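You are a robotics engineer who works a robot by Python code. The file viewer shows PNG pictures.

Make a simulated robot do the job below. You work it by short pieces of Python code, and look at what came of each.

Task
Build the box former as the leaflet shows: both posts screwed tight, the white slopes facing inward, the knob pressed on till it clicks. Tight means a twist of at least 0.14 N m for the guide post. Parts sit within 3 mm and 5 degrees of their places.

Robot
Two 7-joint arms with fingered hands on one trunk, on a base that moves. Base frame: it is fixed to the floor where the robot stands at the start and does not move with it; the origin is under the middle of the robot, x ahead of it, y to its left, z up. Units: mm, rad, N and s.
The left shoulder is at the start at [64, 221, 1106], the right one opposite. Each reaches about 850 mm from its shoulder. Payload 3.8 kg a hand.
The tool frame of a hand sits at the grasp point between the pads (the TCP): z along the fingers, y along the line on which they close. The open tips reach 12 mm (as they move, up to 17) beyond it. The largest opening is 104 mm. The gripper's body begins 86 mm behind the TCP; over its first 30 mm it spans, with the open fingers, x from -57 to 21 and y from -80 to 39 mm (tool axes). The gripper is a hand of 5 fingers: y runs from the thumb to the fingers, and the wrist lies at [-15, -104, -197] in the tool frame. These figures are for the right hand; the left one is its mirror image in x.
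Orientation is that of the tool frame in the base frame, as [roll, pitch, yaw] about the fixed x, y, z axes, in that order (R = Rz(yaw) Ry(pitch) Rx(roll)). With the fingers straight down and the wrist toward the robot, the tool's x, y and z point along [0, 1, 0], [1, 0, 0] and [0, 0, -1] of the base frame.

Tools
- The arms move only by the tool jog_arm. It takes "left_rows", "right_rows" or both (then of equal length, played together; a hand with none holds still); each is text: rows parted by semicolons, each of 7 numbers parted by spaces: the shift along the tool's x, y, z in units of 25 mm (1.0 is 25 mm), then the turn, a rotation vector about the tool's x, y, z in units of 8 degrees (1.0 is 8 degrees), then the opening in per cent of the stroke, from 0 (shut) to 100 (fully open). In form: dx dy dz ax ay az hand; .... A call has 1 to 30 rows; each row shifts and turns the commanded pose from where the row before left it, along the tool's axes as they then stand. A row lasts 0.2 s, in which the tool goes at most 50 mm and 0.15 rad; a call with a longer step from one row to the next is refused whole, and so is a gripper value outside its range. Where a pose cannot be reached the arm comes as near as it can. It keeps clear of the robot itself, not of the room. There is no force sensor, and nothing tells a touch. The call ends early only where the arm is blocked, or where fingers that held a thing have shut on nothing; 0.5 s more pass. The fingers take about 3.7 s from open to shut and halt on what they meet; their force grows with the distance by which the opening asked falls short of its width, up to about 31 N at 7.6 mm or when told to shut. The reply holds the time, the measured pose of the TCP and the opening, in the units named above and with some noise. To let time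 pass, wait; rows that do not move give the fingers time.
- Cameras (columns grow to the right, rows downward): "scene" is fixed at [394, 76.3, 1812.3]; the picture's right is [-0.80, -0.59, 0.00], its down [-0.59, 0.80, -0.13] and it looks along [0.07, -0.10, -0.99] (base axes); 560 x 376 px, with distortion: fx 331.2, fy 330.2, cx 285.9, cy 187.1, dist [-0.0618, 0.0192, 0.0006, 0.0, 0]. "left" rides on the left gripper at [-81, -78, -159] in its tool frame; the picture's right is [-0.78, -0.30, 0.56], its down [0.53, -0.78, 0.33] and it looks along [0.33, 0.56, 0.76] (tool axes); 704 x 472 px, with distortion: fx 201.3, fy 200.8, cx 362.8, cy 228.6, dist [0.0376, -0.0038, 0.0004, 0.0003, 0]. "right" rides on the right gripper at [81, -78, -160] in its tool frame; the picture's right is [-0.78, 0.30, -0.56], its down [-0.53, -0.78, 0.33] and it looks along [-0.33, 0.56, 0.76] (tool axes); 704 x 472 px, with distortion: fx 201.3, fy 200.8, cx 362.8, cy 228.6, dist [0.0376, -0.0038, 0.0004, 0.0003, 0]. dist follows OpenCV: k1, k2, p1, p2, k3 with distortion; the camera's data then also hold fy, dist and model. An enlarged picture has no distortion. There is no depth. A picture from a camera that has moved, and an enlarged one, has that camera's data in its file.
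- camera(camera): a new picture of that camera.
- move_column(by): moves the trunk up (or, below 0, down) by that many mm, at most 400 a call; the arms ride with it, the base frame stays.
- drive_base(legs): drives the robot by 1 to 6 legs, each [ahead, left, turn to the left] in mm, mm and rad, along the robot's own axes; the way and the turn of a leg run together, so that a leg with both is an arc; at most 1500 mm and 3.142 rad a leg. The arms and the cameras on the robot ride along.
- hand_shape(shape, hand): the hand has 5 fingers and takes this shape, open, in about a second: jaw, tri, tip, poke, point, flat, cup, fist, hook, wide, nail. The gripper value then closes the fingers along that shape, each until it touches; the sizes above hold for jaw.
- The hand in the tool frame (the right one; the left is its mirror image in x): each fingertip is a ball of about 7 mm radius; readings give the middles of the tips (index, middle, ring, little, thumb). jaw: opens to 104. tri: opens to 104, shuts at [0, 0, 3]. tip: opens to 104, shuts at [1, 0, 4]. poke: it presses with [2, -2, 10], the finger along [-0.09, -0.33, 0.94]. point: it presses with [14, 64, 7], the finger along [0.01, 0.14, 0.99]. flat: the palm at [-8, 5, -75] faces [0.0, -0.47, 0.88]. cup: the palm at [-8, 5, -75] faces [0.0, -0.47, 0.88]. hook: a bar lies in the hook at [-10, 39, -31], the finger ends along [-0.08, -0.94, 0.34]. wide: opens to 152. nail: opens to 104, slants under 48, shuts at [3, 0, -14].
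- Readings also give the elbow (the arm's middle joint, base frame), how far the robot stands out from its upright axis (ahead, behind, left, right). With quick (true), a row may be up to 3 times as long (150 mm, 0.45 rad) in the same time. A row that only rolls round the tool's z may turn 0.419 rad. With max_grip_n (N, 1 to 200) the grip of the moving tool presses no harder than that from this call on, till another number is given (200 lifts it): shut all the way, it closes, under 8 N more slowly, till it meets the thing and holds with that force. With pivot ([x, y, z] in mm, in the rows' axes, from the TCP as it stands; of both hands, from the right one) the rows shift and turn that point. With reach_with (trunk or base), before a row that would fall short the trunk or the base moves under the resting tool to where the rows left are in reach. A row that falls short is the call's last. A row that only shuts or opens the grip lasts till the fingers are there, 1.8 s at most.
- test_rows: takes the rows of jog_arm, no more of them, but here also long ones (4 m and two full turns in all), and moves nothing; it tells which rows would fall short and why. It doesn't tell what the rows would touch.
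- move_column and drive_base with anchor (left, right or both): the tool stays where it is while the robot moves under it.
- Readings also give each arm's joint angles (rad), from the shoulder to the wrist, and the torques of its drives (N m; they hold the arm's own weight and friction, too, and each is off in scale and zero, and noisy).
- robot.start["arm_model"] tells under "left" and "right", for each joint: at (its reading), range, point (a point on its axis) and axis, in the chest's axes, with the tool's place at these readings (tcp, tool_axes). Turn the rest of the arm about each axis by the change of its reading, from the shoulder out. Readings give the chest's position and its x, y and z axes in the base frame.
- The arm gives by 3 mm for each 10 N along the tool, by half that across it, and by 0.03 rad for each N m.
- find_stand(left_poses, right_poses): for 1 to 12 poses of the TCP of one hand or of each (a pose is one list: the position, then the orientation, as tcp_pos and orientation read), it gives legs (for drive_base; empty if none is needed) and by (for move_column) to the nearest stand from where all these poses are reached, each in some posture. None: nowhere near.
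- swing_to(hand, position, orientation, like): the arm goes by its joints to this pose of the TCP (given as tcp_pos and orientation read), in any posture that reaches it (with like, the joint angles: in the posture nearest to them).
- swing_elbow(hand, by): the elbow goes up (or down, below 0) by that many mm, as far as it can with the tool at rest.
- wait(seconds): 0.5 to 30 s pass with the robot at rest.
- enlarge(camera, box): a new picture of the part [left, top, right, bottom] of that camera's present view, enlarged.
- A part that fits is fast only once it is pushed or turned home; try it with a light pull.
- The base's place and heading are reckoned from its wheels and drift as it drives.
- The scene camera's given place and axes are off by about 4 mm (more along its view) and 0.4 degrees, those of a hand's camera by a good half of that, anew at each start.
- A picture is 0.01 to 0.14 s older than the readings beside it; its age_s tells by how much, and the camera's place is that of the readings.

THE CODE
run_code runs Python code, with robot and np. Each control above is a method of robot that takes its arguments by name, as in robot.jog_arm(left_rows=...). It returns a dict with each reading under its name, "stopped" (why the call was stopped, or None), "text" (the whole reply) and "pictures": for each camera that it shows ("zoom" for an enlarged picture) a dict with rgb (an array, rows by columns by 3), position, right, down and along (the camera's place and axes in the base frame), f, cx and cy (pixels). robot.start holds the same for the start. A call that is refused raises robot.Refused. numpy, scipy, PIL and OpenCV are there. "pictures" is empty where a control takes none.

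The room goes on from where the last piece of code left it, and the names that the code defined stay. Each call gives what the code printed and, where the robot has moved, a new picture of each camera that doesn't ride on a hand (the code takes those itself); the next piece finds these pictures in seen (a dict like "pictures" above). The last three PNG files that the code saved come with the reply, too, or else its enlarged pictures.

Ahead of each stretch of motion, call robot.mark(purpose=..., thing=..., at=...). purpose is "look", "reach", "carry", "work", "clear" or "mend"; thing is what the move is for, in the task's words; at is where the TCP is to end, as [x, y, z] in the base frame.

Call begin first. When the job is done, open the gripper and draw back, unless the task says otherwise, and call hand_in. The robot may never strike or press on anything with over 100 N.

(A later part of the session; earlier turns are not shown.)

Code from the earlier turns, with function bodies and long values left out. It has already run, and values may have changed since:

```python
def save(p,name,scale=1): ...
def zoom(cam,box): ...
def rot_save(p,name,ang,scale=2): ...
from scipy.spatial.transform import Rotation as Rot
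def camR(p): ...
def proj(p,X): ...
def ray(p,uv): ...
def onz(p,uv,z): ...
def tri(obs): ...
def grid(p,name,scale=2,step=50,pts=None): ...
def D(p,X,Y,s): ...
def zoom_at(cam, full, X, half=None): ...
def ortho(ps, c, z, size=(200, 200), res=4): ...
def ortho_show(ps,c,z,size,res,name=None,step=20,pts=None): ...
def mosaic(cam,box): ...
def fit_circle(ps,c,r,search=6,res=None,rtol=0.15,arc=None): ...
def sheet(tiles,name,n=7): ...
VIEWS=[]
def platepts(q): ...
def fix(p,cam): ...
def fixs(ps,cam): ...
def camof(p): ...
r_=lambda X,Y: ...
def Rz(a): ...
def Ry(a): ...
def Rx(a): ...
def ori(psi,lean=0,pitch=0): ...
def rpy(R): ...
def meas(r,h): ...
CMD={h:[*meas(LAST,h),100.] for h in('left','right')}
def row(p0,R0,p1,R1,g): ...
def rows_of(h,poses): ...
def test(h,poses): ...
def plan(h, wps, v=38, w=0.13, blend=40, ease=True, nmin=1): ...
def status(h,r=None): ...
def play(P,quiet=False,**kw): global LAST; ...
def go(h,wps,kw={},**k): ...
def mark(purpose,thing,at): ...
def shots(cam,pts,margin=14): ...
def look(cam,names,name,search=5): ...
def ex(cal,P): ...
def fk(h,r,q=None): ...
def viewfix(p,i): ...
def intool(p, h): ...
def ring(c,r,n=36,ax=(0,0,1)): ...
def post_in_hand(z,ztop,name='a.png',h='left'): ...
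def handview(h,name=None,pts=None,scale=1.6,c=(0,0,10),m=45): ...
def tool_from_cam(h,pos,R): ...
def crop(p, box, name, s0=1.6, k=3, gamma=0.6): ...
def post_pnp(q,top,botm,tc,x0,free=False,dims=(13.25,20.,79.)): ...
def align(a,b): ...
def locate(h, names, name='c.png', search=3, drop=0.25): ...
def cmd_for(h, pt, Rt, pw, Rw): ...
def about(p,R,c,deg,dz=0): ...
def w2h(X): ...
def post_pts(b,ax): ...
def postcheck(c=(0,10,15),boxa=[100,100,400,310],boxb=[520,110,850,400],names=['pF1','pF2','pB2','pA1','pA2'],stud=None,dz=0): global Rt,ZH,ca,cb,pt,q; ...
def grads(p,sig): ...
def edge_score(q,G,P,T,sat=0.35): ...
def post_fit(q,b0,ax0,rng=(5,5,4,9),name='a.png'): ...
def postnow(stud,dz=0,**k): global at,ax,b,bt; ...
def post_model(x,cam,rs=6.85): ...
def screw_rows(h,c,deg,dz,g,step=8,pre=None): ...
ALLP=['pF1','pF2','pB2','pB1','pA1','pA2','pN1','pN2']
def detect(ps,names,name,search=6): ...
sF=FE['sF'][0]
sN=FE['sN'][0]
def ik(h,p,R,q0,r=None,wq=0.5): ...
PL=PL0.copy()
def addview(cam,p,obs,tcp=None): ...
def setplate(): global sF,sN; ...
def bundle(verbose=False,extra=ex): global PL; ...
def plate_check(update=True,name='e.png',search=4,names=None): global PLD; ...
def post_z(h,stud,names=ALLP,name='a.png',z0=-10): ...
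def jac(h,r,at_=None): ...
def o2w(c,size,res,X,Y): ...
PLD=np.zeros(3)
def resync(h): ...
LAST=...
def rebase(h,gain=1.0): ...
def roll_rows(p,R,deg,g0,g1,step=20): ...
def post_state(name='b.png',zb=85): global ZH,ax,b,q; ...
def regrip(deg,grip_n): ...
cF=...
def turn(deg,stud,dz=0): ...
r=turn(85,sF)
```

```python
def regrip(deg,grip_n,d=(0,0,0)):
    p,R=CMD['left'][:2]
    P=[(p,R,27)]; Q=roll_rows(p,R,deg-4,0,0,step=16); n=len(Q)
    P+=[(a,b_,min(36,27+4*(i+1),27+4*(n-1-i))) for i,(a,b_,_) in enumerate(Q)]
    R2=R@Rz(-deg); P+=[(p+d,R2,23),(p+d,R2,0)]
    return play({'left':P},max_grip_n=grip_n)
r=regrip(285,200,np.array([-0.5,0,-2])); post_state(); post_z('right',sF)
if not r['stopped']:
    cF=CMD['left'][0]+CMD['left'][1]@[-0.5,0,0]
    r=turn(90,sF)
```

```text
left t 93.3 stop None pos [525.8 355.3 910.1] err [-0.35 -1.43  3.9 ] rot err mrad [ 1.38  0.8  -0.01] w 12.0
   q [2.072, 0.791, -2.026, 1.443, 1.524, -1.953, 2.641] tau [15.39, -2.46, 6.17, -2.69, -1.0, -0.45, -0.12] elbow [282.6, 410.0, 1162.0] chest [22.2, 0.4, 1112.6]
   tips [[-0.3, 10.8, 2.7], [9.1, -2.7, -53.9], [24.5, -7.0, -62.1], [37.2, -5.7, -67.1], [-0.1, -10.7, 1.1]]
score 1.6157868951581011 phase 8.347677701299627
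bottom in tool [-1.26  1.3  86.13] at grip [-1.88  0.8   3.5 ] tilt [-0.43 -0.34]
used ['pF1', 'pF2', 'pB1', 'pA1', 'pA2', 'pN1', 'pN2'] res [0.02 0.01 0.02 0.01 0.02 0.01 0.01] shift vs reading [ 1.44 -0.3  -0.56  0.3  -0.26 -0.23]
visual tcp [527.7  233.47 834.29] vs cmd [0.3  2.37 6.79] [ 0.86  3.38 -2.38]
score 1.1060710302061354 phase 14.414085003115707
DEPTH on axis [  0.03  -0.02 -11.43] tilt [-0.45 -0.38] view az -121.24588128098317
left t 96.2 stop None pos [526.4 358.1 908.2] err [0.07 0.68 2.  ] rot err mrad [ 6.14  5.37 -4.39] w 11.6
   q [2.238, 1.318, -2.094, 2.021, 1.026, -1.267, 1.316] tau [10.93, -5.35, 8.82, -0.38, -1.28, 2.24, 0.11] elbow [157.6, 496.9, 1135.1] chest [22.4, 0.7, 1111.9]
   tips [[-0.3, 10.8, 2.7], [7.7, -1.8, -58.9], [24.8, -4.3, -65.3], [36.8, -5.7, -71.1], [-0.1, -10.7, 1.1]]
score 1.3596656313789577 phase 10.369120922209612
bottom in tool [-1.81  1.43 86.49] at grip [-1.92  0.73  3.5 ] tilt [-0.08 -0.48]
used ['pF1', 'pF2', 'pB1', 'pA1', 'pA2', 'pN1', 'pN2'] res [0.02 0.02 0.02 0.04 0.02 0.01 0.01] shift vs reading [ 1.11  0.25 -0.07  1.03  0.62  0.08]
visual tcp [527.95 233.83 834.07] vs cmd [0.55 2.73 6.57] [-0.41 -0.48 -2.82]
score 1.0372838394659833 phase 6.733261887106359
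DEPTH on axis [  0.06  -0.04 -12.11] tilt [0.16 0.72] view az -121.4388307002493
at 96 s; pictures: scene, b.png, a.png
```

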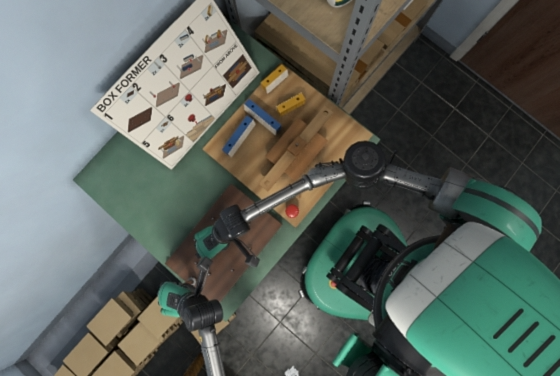

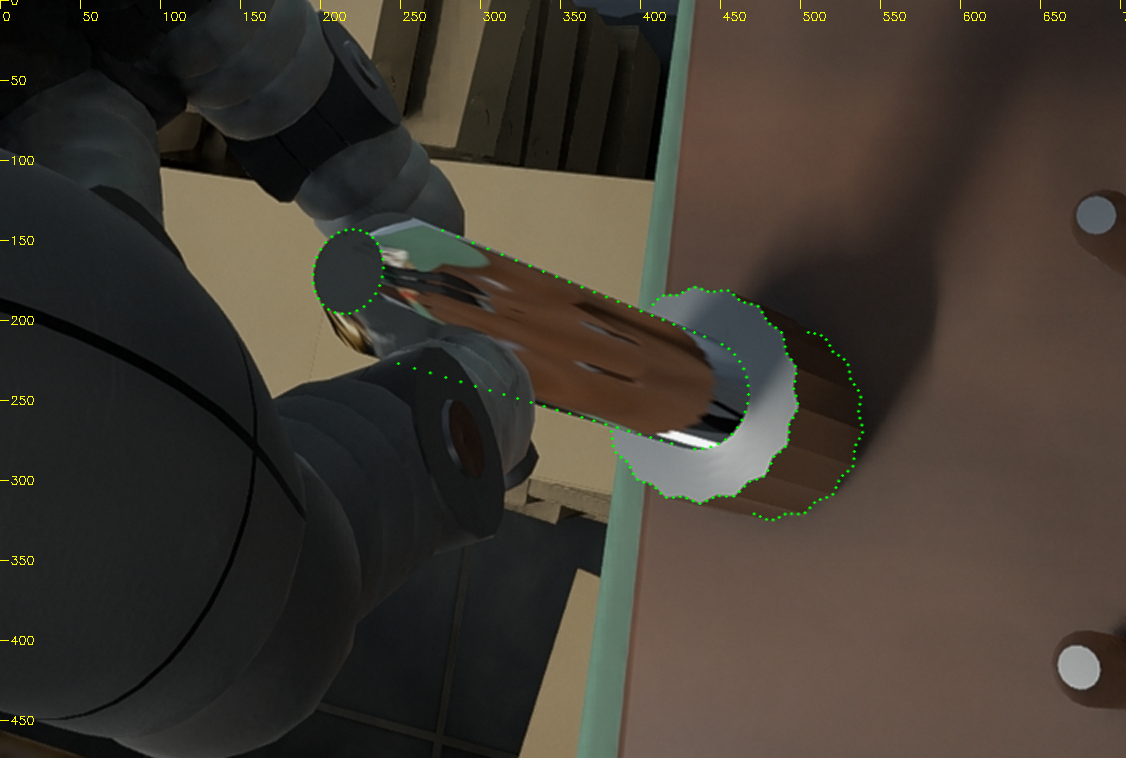

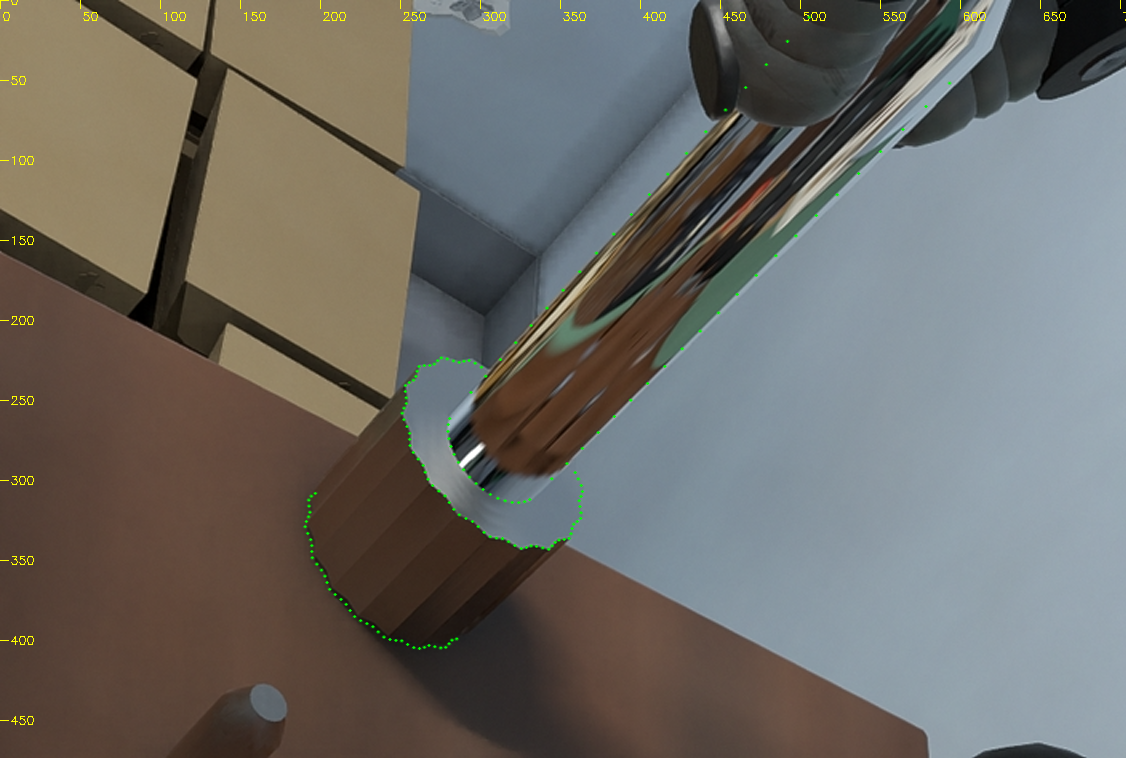

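```python
r=turn(70,sF)
```

```text
left t 98.7 stop None pos [529.4 357.2 908.3] err [ 2.5  -0.17  2.1 ] rot err mrad [-2.18 -4.16  1.33] w 11.6
   q [2.164, 1.398, -2.037, 1.71, 1.936, -0.913, -0.52] tau [10.29, -5.08, 8.18, 2.53, 1.42, 0.43, 0.15] elbow [137.9, 503.6, 1127.2] chest [22.2, 0.5, 1116.5]
   tips [[-0.3, 10.8, 2.7], [7.7, -1.8, -58.9], [24.8, -4.3, -65.3], [36.8, -5.7, -71.1], [-0.7, -10.7, 2.2]]
score 1.184153927221631 phase 16.056628748781883
bottom in tool [-1.65  1.14 86.97] at grip [-2.21  1.14  3.5 ] tilt [-0.39 -0.01]
used ['pF1', 'pF2', 'pB1', 'pA1', 'pA2', 'pN1', 'pN2'] res [0.03 0.01 0.01 0.   0.05 0.01 0.01] shift vs reading [ 0.85  0.46  0.5  -0.69  0.31 -1.11]
visual tcp [527.82 234.07 834.07] vs cmd [0.42 2.97 6.57] [ 3.47  2.48 -2.69]
score 1.012518225579315 phase 1.429175861326357
DEPTH on axis [  0.02  -0.01 -11.98] tilt [-0.51 -0.4 ] view az -121.2853286235002
at 99 s; pictures: scene, b.png, a.png
```

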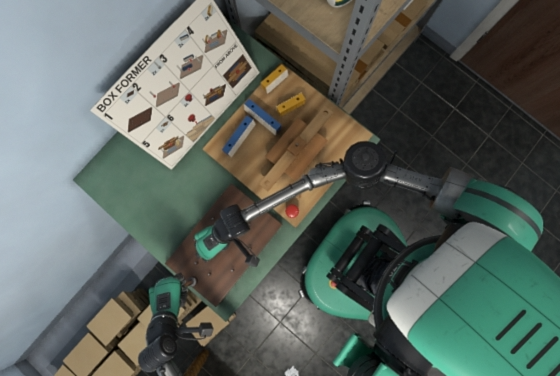

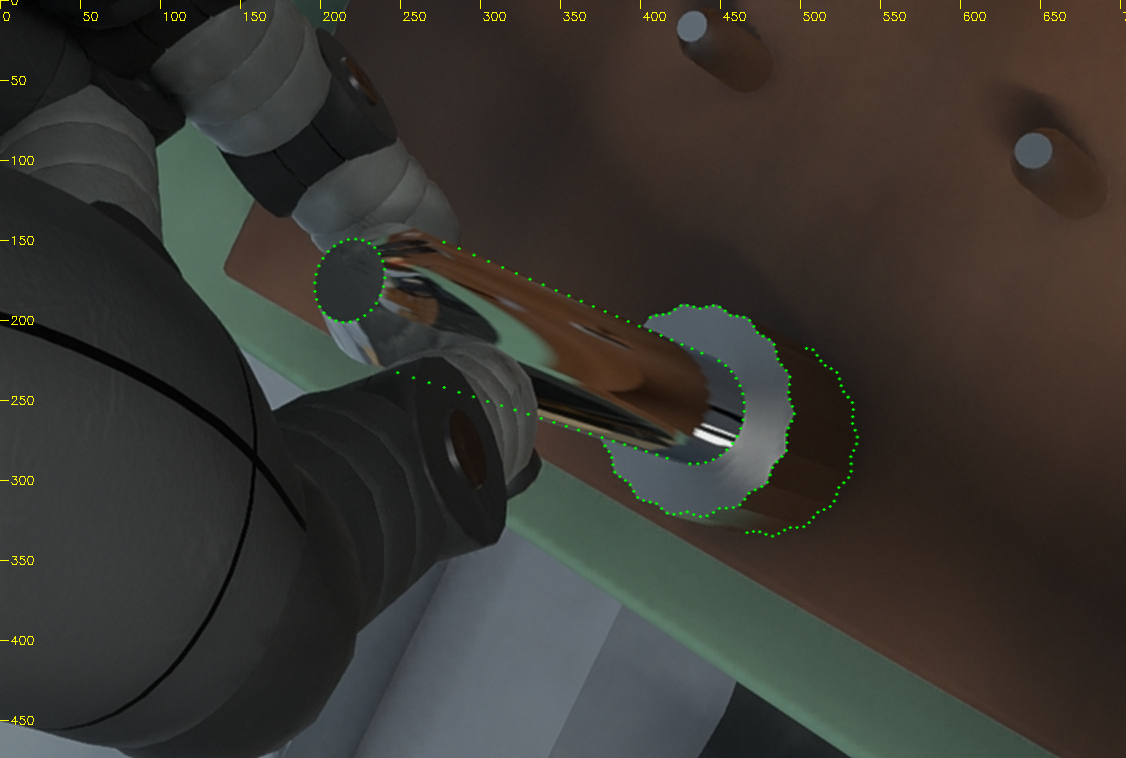

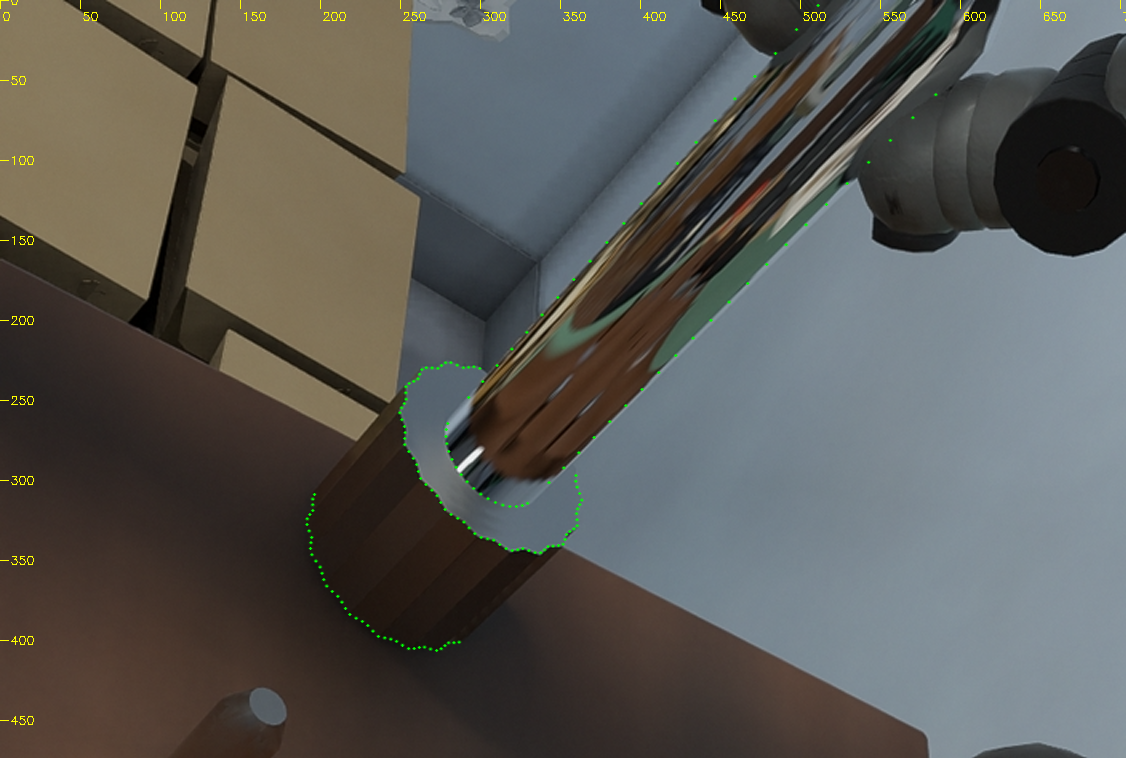

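```python
r=turn(50,sF)
```

```text
left t 100.5 stop None pos [530.5 355.8 908.3] err [ 3.42 -1.18  2.1 ] rot err mrad [-4.59 -6.    0.99] w 11.6
   q [2.061, 1.1, -2.012, 1.25, 2.409, -1.405, -1.557] tau [12.38, -3.79, 6.73, -0.25, 1.45, -1.8, 0.1] elbow [217.6, 469.8, 1138.3] chest [22.1, 0.4, 1112.8]
   tips [[-0.3, 10.8, 2.7], [7.7, -1.8, -58.9], [24.8, -4.3, -65.3], [36.8, -5.7, -71.1], [-0.7, -10.7, 2.2]]
score 1.1850377064936568 phase 14.733860619886833
bottom in tool [-1.79  1.27 86.97] at grip [-1.99  1.1   3.5 ] tilt [-0.14 -0.11]
used ['pF1', 'pF2', 'pB1', 'pA1', 'pA2', 'pN1', 'pN2'] res [0.02 0.01 0.03 0.04 0.03 0.01 0.01] shift vs reading [ 0.18 -0.34  0.22  0.64  2.1   0.15]
visual tcp [527.7  233.92 834.35] vs cmd [0.3  2.82 6.85] [ 4.31  4.48 -1.11]
score 1.0646107354615575 phase 10.925311524969771
DEPTH on axis [  0.    -0.   -12.21] tilt [-0.51 -0.41] view az -121.14815819634471
at 101 s; pictures: scene, b.png, a.png
```

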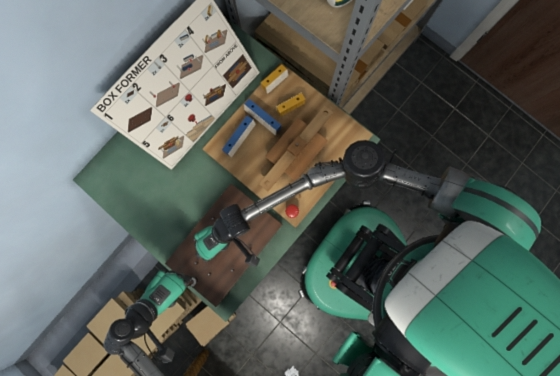

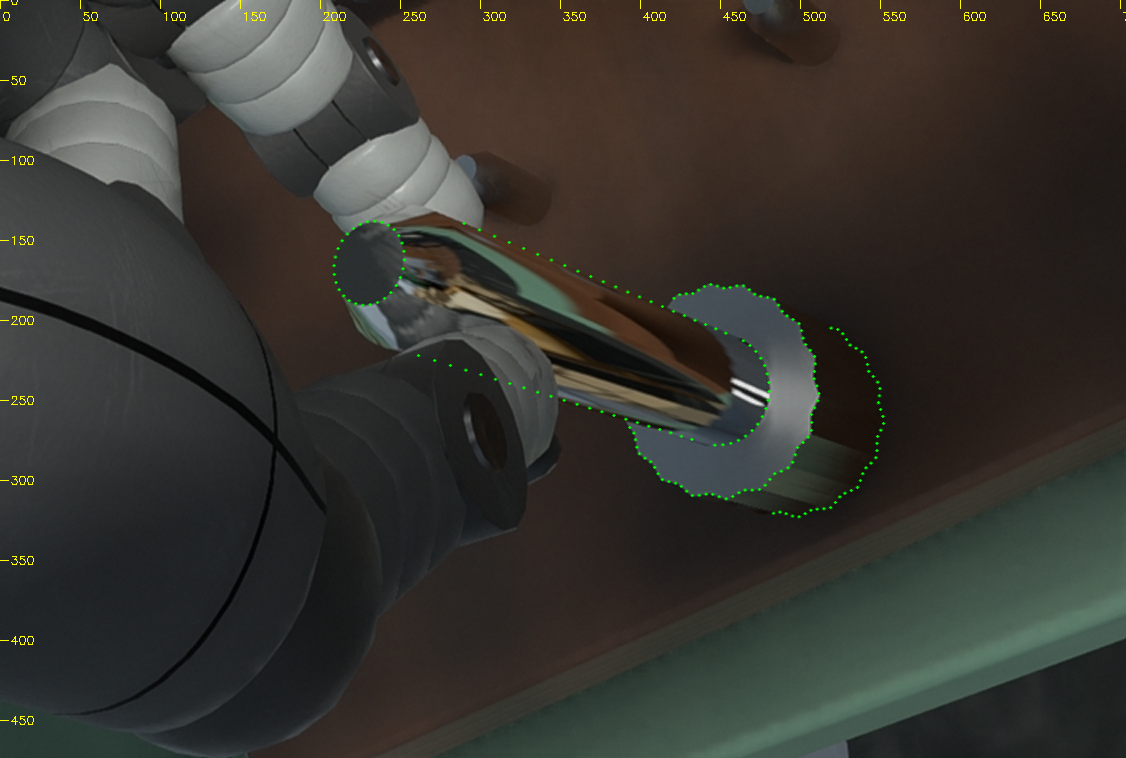

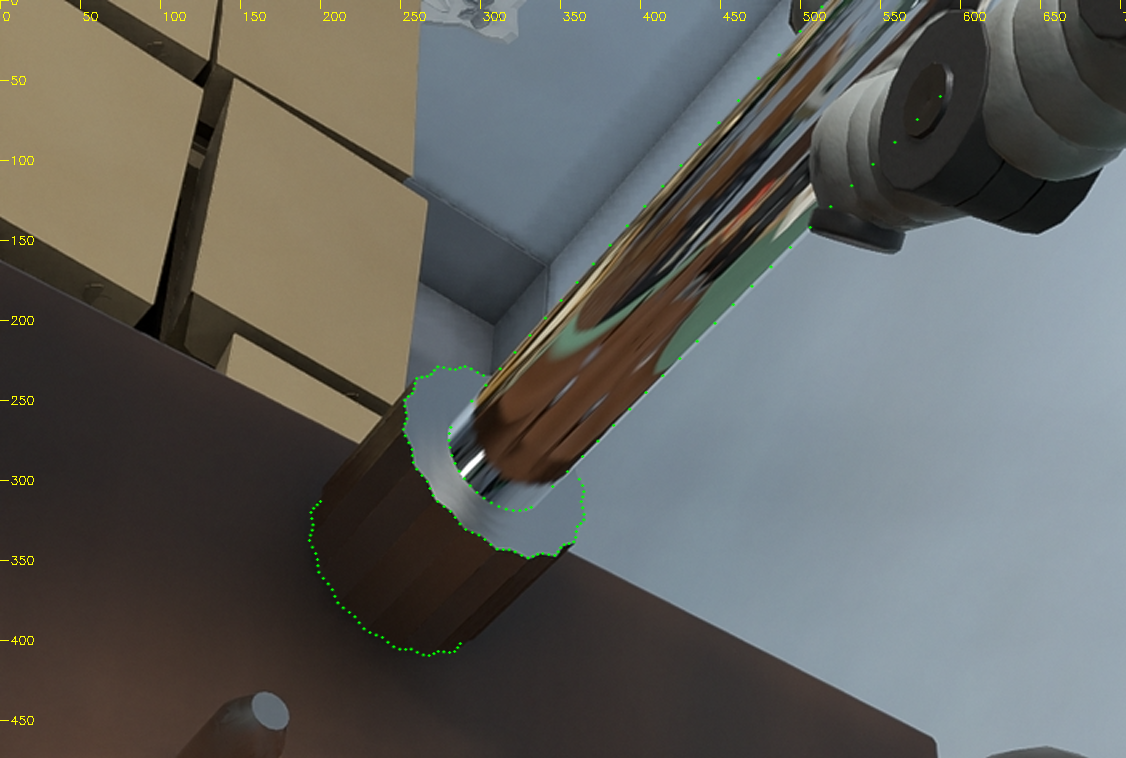

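```python
r=turn(70,sF)
```

```text
left t 102.8 stop None pos [529.8 351.5 907.3] err [ 3.05 -5.01  1.1 ] rot err mrad [-7.9  -4.59  3.74] w 12.1
   q [1.963, 0.674, -2.039, 0.838, 2.224, -2.004, -2.641] tau [15.69, -0.18, 2.82, -3.02, -1.02, -2.56, 0.08] elbow [307.9, 382.3, 1142.2] chest [22.9, -1.4, 1112.0]
   tips [[-1.4, 9.5, 3.4], [7.7, -1.8, -58.9], [24.8, -4.3, -65.3], [36.8, -5.7, -71.1], [-8.6, -10.4, 0.3]]
score 1.2751407366292224 phase 18.62286335102008
bottom in tool [-4.71  2.   86.6 ] at grip [-4.61  1.54  3.5 ] tilt [ 0.07 -0.32]
used ['pF1', 'pF2', 'pB1', 'pA1', 'pA2', 'pN1', 'pN2'] res [0.02 0.01 0.03 0.05 0.04 0.01 0.02] shift vs reading [ 0.14 -0.26  0.31  1.4   1.81 -0.15]
visual tcp [527.88 233.54 834.21] vs cmd [0.48 2.44 6.71] [ 3.52  2.79 -1.49]
score 0.9997360677068199 phase 4.0644846237174
DEPTH on axis [  0.05  -0.03 -12.32] tilt [-0.61 -0.17] view az -121.15630765390276
at 103 s; pictures: scene, b.png, a.png
```

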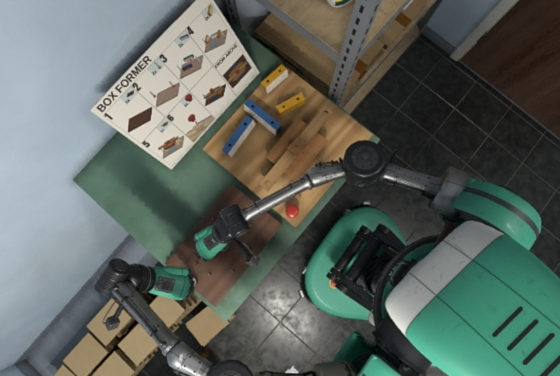

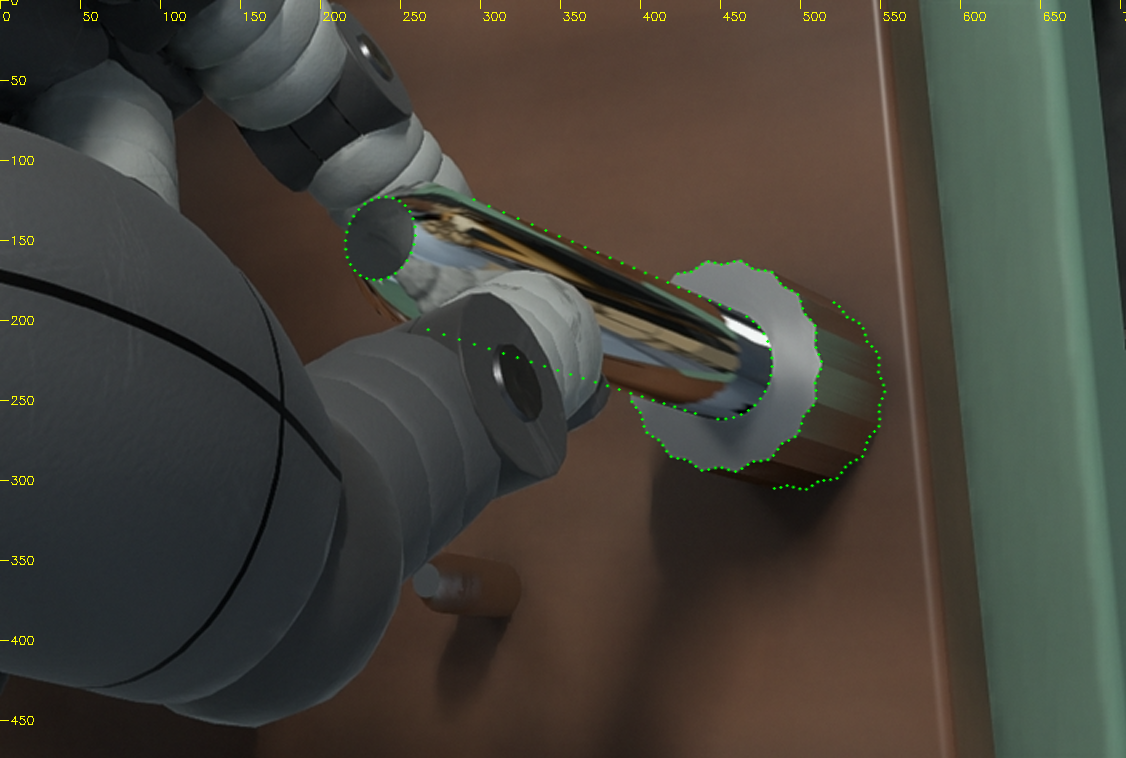

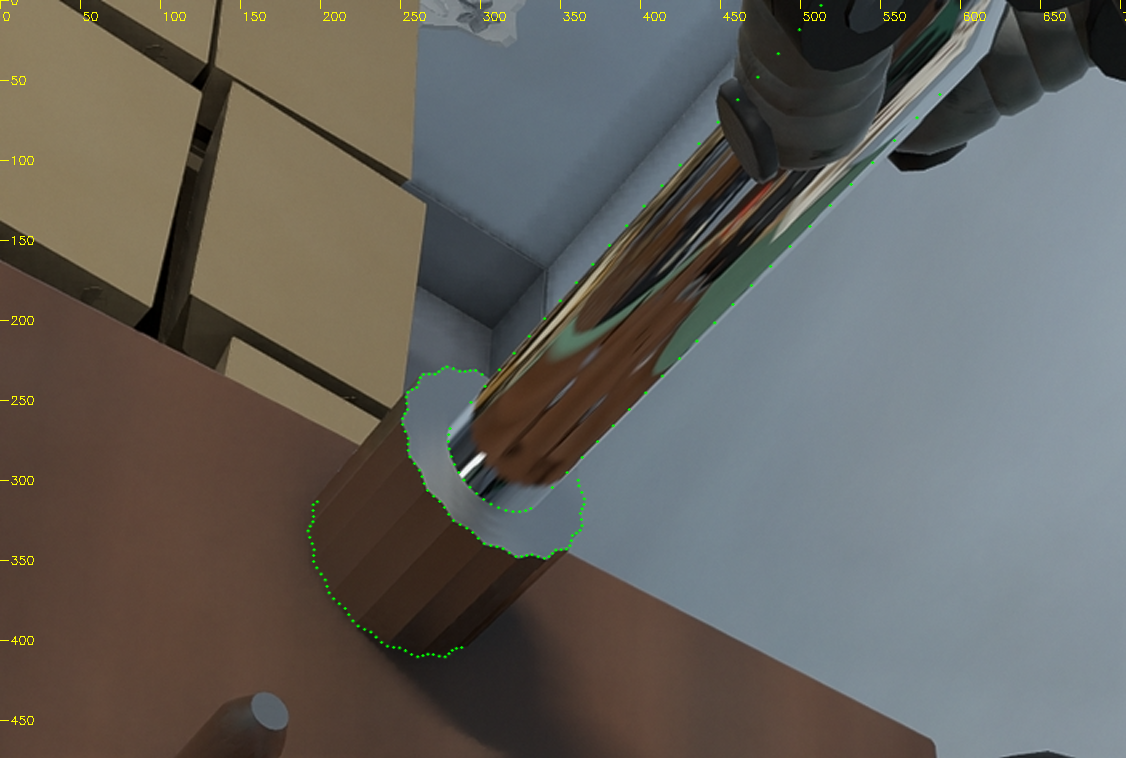

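```python
A_=dict(LAST)
p0,Rc=CMD['left'][:2]
P=[(p0+Rc@[-5*u,0,0],Rc,0) for u in(.25,.5,.75,1,1)]
r=play({'left':P}); post_state(); post_z('right',sF); B_=dict(LAST); status('right')
def wrench(h,r,r0,at_=(0,0,3)):
    dt=np.array(r[h+'_joint torques'])-np.array(r0[h+'_joint torques']); J=jac(h,r,at_); W=1/np.array([.8,.8,.5,.5,.25,.25,.05])
    w=np.linalg.lstsq(J.T*W[:,None],-dt*W,rcond=None)[0]; R=meas(r,h)[1]
    A=np.c_[J.T[:,:3],J.T[:,5]]; w4=np.linalg.lstsq(A*W[:,None],-dt*W,rcond=None)[0]
    print('on hand, tool axes: F',R.T@w[:3],'M',R.T@w[3:],'| 4-dof F',R.T@w4[:3],'Mz(world) %.3f'%w4[3],'res',A@w4+dt)
wrench('left',B_,A_,(-4.6,1.5,3))
plate_check(names=['pF1','pF2','pB1','pB2','pA2'],search=5,name=None)
```

```text
time: 105.0
left_tcp_pos: [530.8, 362.5, 905.4]
left_orientation: [-3.135, -0.002, -1.218]
left_width: 4.0
left_shape: tip
left_fingertips: [[-4.7, -11.8, -4.0], [7.6, -0.7, -62.4], [25.3, -2.8, -67.4], [38.2, -3.8, -73.0], [5.6, 4.9, -2.2]]
left_joint angles: [1.96, 0.684, -2.04, 0.831, 2.201, -2.005, -2.662]
left_joint torques: [16.42, -2.36, 5.14, -1.64, 0.76, -1.13, -0.06]
left_elbow: [307.1, 386.5, 1140.4]
right_tcp_pos: [527.8, 233.1, 833.7]
right_orientation: [-3.138, -0.007, 2.794]
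right_width: 36.7
right_shape: tri
right_fingertips: [[8.8, 29.0, 5.2], [-9.4, 28.7, 4.4], [-25.3, -6.8, -54.7], [-36.7, -8.4, -62.0], [-1.5, -22.9, 2.6]]
right_joint angles: [1.545, -0.126, -1.484, 1.021, 1.396, -0.916, -0.105]
right_joint torques: [14.39, -1.51, 5.96, 2.06, -0.01, 0.55, 0.05]
right_elbow: [344.7, -155.1, 1045.6]
left joints allow a turn about the tool's z of: [0.349, -5.411]
trunk travel left (down, up): [-187.0, 269.0]
robot x, y, heading: [-0.9, -0.9, -0.003]
stands out: [685.0, 316.0, 449.0, 290.0]
chest position: [24.9, 0.4, 1112.3]
chest axes: [[0.9818, -0.0002, -0.1899], [0.0002, 1.0, -0.0001], [0.1899, 0.0, 0.9818]]
stopped in row 5 (left hand): the held thing left the tool; the commanded pose is now the measured one
left t 105.0 stop stopped in row 5 (left hand): the held thing left the tool; the commanded pose is now the measured one pos [530.8 362.5 905.4] err [ 5.76  1.29 -0.8 ] rot err mrad [ 0.39 -6.88  3.74] w 4.0
   q [1.96, 0.684, -2.04, 0.831, 2.201, -2.005, -2.662] tau [16.42, -2.36, 5.14, -1.64, 0.76, -1.13, -0.06] elbow [307.1, 386.5, 1140.4] chest [24.9, 0.4, 1112.3]
   tips [[-4.7, -11.8, -4.0], [7.6, -0.7, -62.4], [25.3, -2.8, -67.4], [38.2, -3.8, -73.0], [5.6, 4.9, -2.2]]
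score 0.48848699940637313 phase 18.041712580432144
bottom in tool [-0.95  5.03 84.3 ] at grip [-3.03  5.9   3.5 ] tilt [-1.48  0.61]
used ['pN2'] res [0.01] shift vs reading [ 2.61  3.19  0.12 -0.07  0.    0.47]
visual tcp [530.24 237.22 835.23] vs cmd [2.84 6.12 7.73] [-1.08  7.27  1.35]
score 0.49984811149772473 phase 9.11470975402167
DEPTH on axis [ -1.13   0.67 -13.48] tilt [0.28 2.89] view az -120.56920571122248
right t 105.0 stop stopped in row 5 (left hand): the held thing left the tool; the commanded pose is now the measured one pos [527.8 233.1 833.7] err [0.4 2.  6.2] rot err mrad [-0.99  7.81  1.49] w 36.7
   q [1.545, -0.126, -1.484, 1.021, 1.396, -0.916, -0.105] tau [14.39, -1.51, 5.96, 2.06, -0.01, 0.55, 0.05] elbow [344.7, -155.1, 1045.6] chest [24.9, 0.4, 1112.3]
   tips [[8.8, 29.0, 5.2], [-9.4, 28.7, 4.4], [-25.3, -6.8, -54.7], [-36.7, -8.4, -62.0], [-1.5, -22.9, 2.6]]
on hand, tool axes: F [-6.   -8.5  -0.39] M [-2.05 -0.75  0.5 ] | 4-dof F [-8.92  1.52 -0.9 ] Mz(world) -0.276 res [ 0.22  1.42  0.08  0.2   0.16  0.08 -0.01]
plate not seen ['pB1']
at 105 s; pictures: scene, b.png, a.png
```

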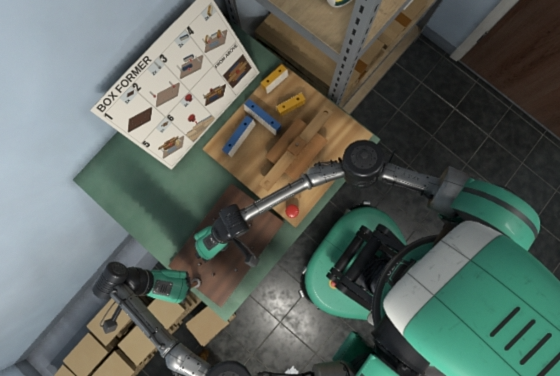

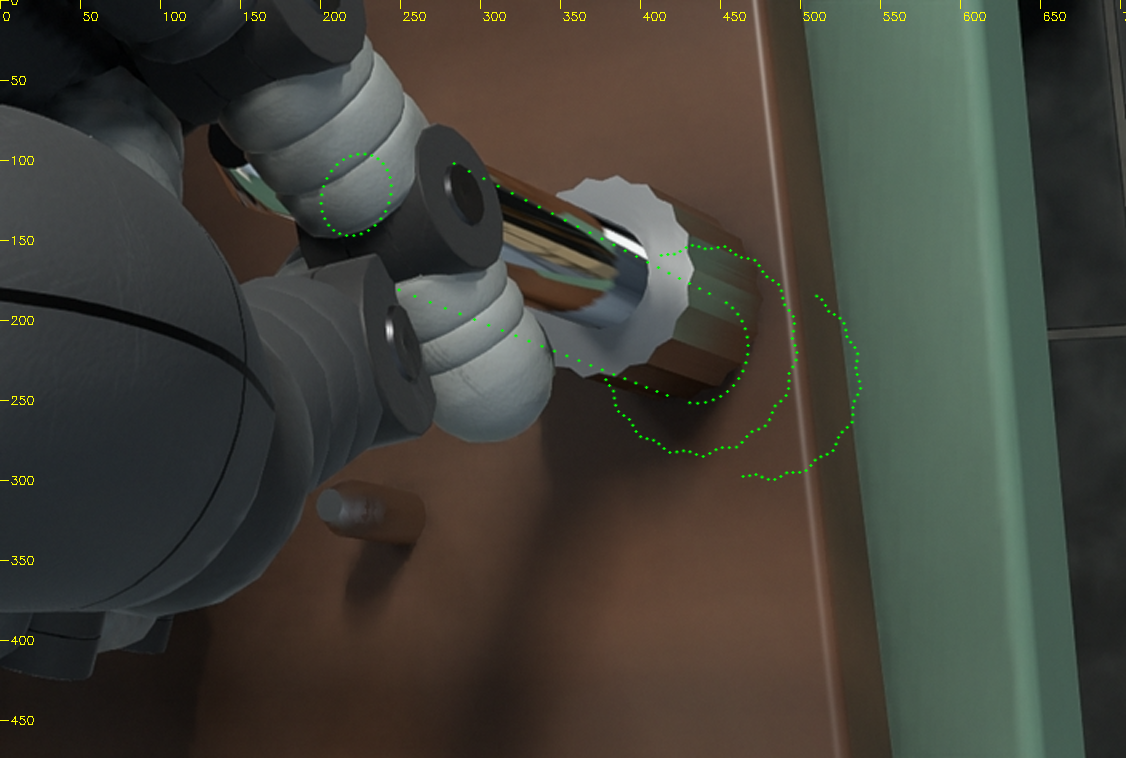

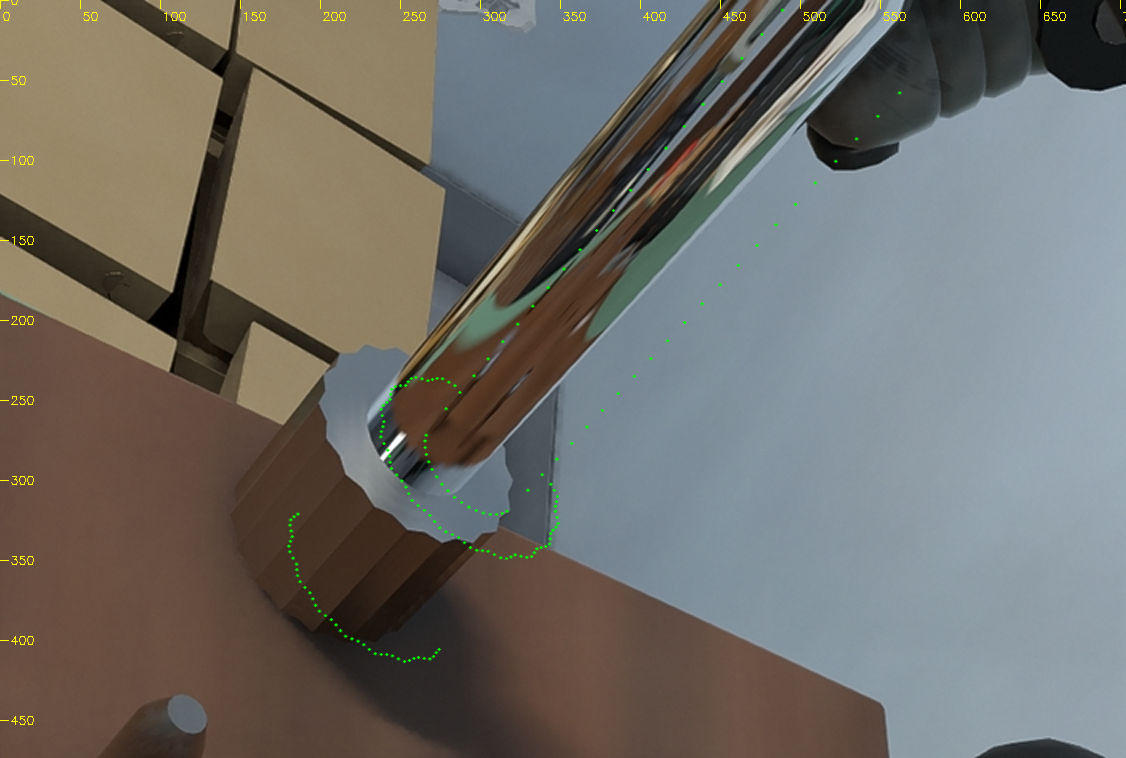

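```python
resync('left'); resync('right'); CMD['left'][2]=4
plate_check(names=['pF1','pF2','pB1','pB2','pA2'],search=13); print(sF,sN,np.degrees(PL[2]+PLD[2]))
p0,Rc=CMD['left'][:2]; print('post in tool',Rc.T@(sF+[0,0,70]-p0-[0.5,2.5,0]))
r0=CMD['right'][0]; rw=np.array([470,-245,1030.])
WR=[(r0+[0,-10,120],ori(70),40),(rw,ori(30),40)]
print(test('right',WR).split('\n')[0])
LEAN=-24
def collar_pose(stud,psi,h=18.5): return np.array([stud[0],stud[1],stud[2]-12.3+h])+ori(psi)@[1.5,-0.8,0],ori(psi,LEAN)
pc,Rcol=collar_pose(sF,35); print(pc,Rcol)
print(test('left',[(p0+[0,0,50],Rc),(pc+[0,0,115],ori(-60,LEAN)),(pc+[0,0,115],Rcol),(pc,Rcol)]+[collar_pose(sF,a) for a in(15,-10,-40,-70)]).split('\n')[0])
```

```text
plate moved [-6.3  -4.69] deg 2.37 ['pF1', 'pF2', 'pB1', 'pA2'] max res 0.14
[515.97 353.69 833.64] [517.82  79.68 833.64] 0.38767604769085573
post in tool [ 5.31 18.31  1.65]
every row is in reach
[514.45 354.46 839.84] [[-0.52  0.82  0.23]
 [ 0.75  0.57 -0.33]
 [-0.41  0.   -0.91]]
every row is in reach
at 105 s; pictures: scene, e.png
```

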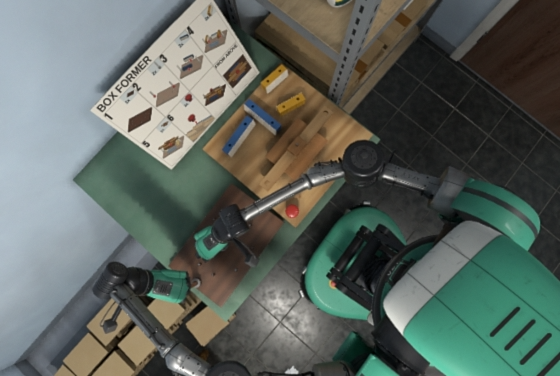

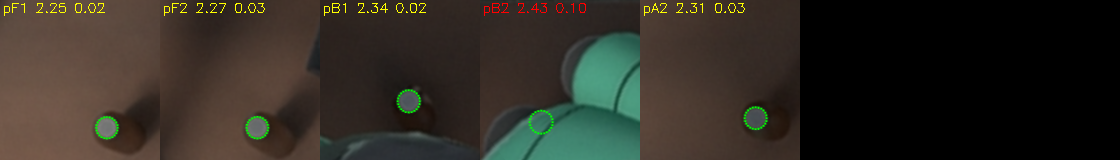

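```python
pc,Rcol=collar_pose(sF,0); hov=pc+[0,0,112]
PLf=[(p0+Rc@[-2.5,-2,0]+[0,0,3],Rc,12),(p0+Rc@[-4,-3,0]+[0,0,18],Rc,25),(p0+Rc@[-4,-3,0]+[0,0,38],Rc,40),(p0+Rc@[-4,-3,0]+[0,0,48],Rc,50)]
PR=plan('right',WR,v=42,blend=60)
mark('clear','guide post',PLf[-1][0])
r=play({'left':PLf,'right':PR[:4]})
if not r['stopped']:
    r=robot.hand_shape(shape='tri',hand='left'); LAST=r; CMD['left'][2]=100.
    pL,RL=CMD['left'][:2]
    P=roll_rows(pL,RL,100,100,70,step=18); keep=CMD['left']; CMD['left']=list(P[-1]); P+=plan('left',[(hov,Rcol,40)],w=0.145); CMD['left']=keep
    mark('reach','guide post',pc)
    r=play({'left':P,'right':PR[4:]})
    plate_check(search=4)
    pt,Rt=locate('left',ALLP+['sN'],'d.png'); handview('left','a.png',c=(0,0,40),m=60)
```

```text
left t 107.1 stop None pos [530.  367.2 952.1] err [-2.23 -0.09 -1.31] rot err mrad [2.47 1.98 2.  ] w 50.9
   q [2.175, 0.597, -2.416, 0.813, 2.471, -2.007, -2.74] tau [16.7, -2.9, 3.99, -4.86, 0.15, -0.69, -0.12] elbow [306.3, 368.9, 1187.5] chest [25.0, 0.6, 1112.0]
   tips [[-0.3, 32.7, 4.1], [7.7, -4.0, -47.5], [25.0, -7.6, -55.9], [36.6, -7.6, -62.3], [0.3, -33.6, 3.1]]
right t 107.1 stop None pos [523.  211.3 944.2] err [-3.03  1.24  3.5 ] rot err mrad [-3.62  3.4  -0.53] w 40.9
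   q [1.777, -0.023, -1.471, 1.176, 1.564, -1.025, -0.026] tau [15.74, -0.25, 7.92, 0.21, 0.05, 0.7, -0.01] elbow [359.0, -183.4, 1109.3] chest [25.0, 0.6, 1112.0]
   tips [[9.4, 27.3, 4.8], [-8.0, 27.9, 4.1], [-25.3, -6.8, -54.7], [-36.7, -8.4, -62.0], [0.3, -27.7, 3.1]]
left t 112.0 stop None pos [514.  357.3 950.7] err [-1.17  2.11 -1.14] rot err mrad [3.88 2.37 0.15] w 40.6
   q [2.358, 1.599, -2.096, 1.88, 1.754, -0.913, 0.372] tau [7.72, -6.71, 8.35, -0.38, -0.04, 1.4, -0.12] elbow [87.7, 514.7, 1103.4] chest [24.5, 0.5, 1112.8]
   tips [[-8.8, 27.4, 4.5], [8.6, 27.2, 4.0], [25.1, -7.0, -55.5], [36.6, -8.4, -62.9], [0.1, -28.4, 3.0]]
right t 112.0 stop None pos [ 467.3 -244.  1029.4] err [-2.7  1.  -0.6] rot err mrad [ 0.8  -1.38 -0.4 ] w 40.9
   q [1.861, 1.403, -1.292, 2.129, 1.642, -1.25, 0.243] tau [8.67, -1.17, 7.51, -1.1, -0.18, 0.7, 0.03] elbow [141.6, -503.0, 1119.0] chest [24.5, 0.5, 1112.8]
   tips [[9.4, 27.3, 4.8], [-8.0, 27.9, 4.1], [-25.3, -6.8, -54.7], [-36.7, -8.4, -62.0], [0.3, -27.7, 3.1]]
plate moved [ 0.09 -0.01] deg -0.01 ['pF1', 'pF2', 'pB2', 'pB1', 'pA1', 'pA2', 'pN1', 'pN2'] max res 0.12
used ['pF1', 'pF2', 'pB2', 'pB1', 'pA1', 'pA2', 'pN1', 'pN2', 'sN'] res [0.02 0.04 0.01 0.05 0.01 0.03 0.04 0.01 0.04] shift vs reading [-0.56  0.19 -0.3  -2.53 -0.8  -0.5 ]
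visual tcp [512.12 358.25 951.26] vs cmd [-3.05  3.05 -0.57] [ 5.    2.66 -0.24]
at 112 s; pictures: scene, e.png, d.png, a.png
```

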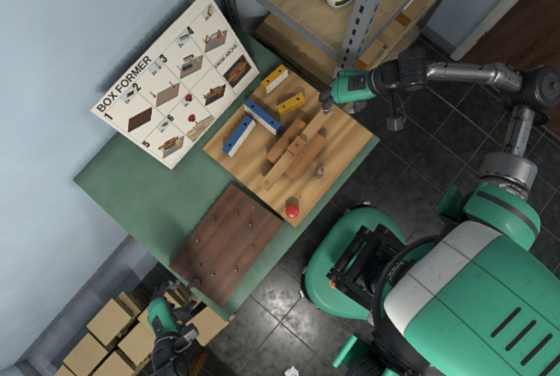

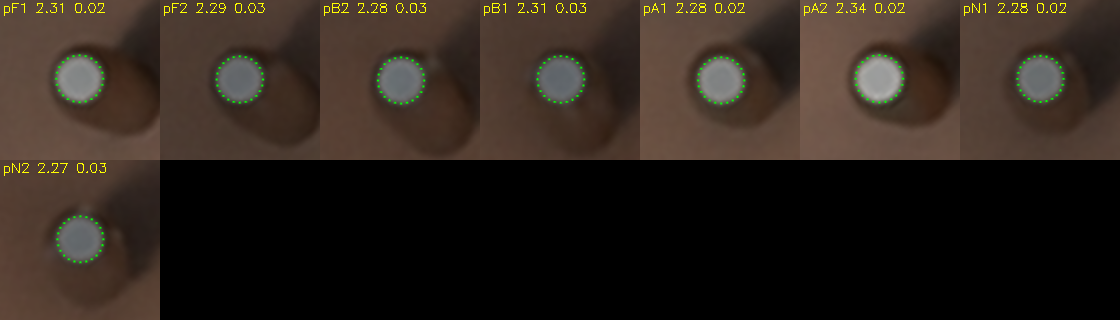

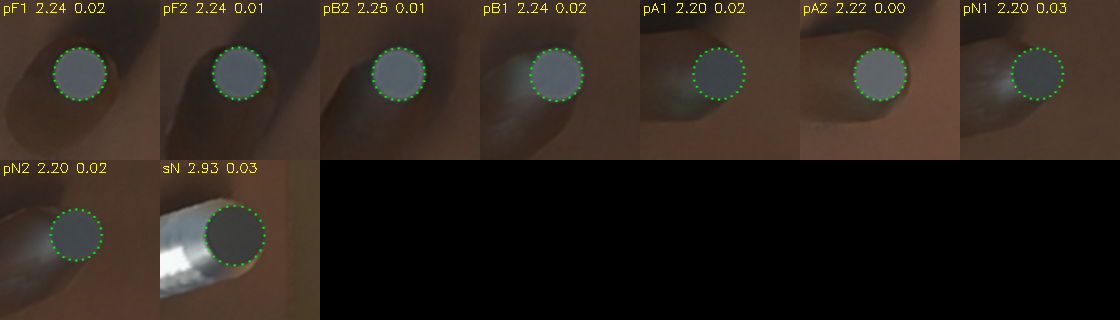

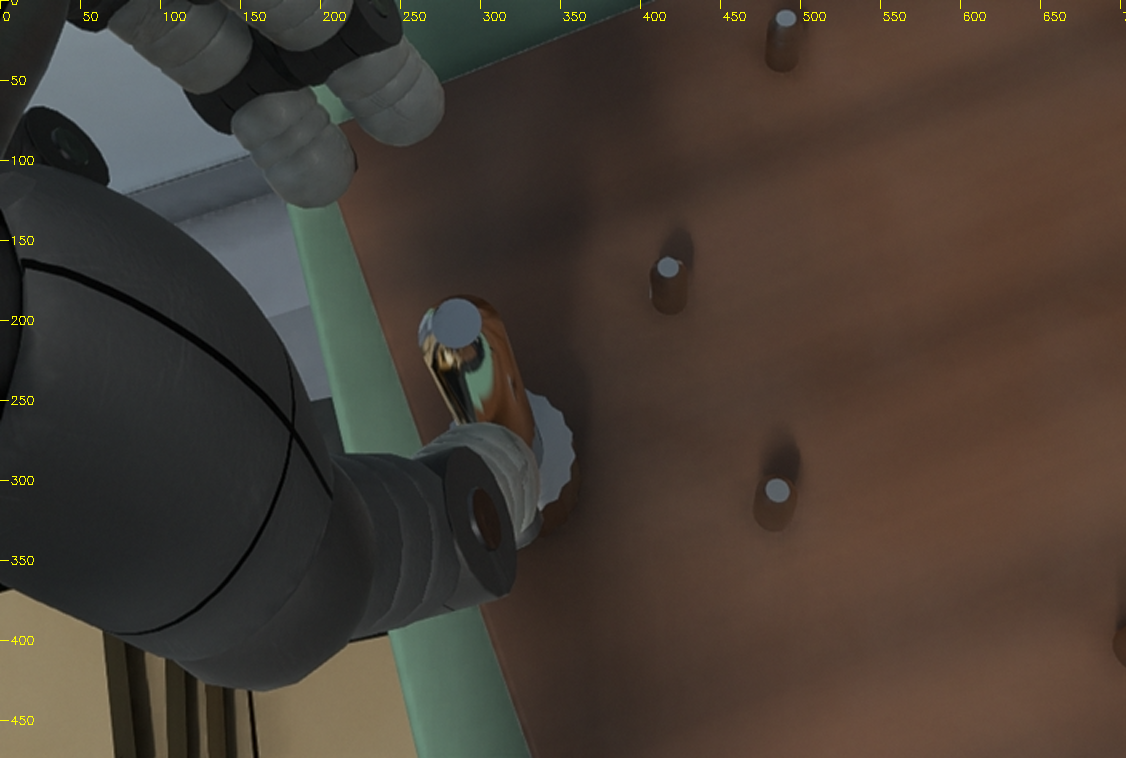

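```python
addview('left',*locate.last,LAST['left_tcp_pos']); bundle(); pt,Rt=tool_from_cam('left',*VIEWS[-1]['fit'])
def visbase(h,pt,Rt,rot=0.7):
    # take the seen pose as the belief of the commanded one
    CMD[h][0]=pt.copy(); CMD[h][1]=Rot.from_rotvec(rot*Rot.from_matrix(Rt@CMD[h][1].T).as_rotvec()).as_matrix()@CMD[h][1]
visbase('left',pt+[0,0,0.5],Rt); rebase('right',0.8)
pc,Rcol=collar_pose(sF,0)
r=go('left',[(pc+[0,0,80],Rcol,38),(pc+[0,0,1],Rcol,36)],v=25)
pt,Rt=locate('left',['pF1','pF2','pB2','pA2','pB1'],'d.png'); print('want',pc); handview('left','a.png',c=(-10,0,-20),m=55)
```

```text
0 scene 23 rms 0.08 worst barL 0.20 
1 left 17 rms 0.05 worst y2a 0.08 [ 0.76  0.01  0.26 -0.08  0.16 -0.09]
2 right 17 rms 0.04 worst y2b 0.09 [-1.06  0.3   0.03 -0.35 -0.4  -0.07]
3 left 13 rms 0.05 worst barL 0.11 [ 0.45 -0.39  0.66  1.    0.61  0.28]
4 left 11 rms 0.03 worst barL 0.07 [ 0.07  0.04 -0.55 -0.05 -0.02  0.04]
5 left 5 rms 0.03 worst pB2 0.05 [-0.42 -0.75  0.03 -0.99  0.51  0.32]
6 right 11 rms 0.04 worst barL 0.08 [ 0.2  -0.4   0.48 -0.02  0.21 -0.06]
7 right 7 rms 0.02 worst pN2 0.02 [ 0.17  1.13 -0.71  0.18  0.21  0.21]
8 left 9 rms 0.03 worst pF2 0.05 [-0.21 -0.03 -0.19 -1.44 -0.52 -0.37]
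scene [-1.97  1.34  0.26  6.97 -3.47 -4.4 ] +- [0.86 0.85 1.4  0.79 0.84 1.08]
left [-3.47 -1.46 -0.1  -0.96 -4.86  2.93] +- [0.7  0.68 0.97 0.83 0.73 1.03]
right [-1.91 -0.01  2.58  2.58  0.11  0.61] +- [0.85 0.67 0.95 0.98 0.88 1.07]
plate [527.83 224.85  -0.07 137.    90.66  25.    70.65  40.   833.68 840.67] -3.866568753985811 +- [0.37 0.38 0.  ] 1.2020601047849604
left t 114.4 stop None pos [515.3 353.8 842.3] err [-0.18 -1.16  1.42] rot err mrad [ 0.88 -0.54 -3.56] w 38.0
   q [2.135, 1.55, -2.203, 1.841, 1.756, -0.588, 0.283] tau [8.68, -4.38, 7.97, 0.09, 0.06, 1.18, -0.11] elbow [97.4, 512.2, 1101.8] chest [24.6, 0.4, 1112.8]
   tips [[-9.4, 25.5, 3.8], [9.7, 26.6, 3.9], [24.5, -6.6, -56.3], [35.8, -7.4, -62.4], [0.3, -27.5, 3.5]]
used ['pF1', 'pF2', 'pB2', 'pA2', 'pB1'] res [0.01 0.01 0.02 0.01 0.01] shift vs reading [-0.05  0.77 -0.01 -0.06 -0.12 -0.52]
visual tcp [514.55 354.87 841.97] vs cmd [-0.93 -0.09  1.09] [-0.39 -1.71 -2.19]
want [515.48 354.96 839.88]
at 114 s; pictures: scene, d.png, a.png
```

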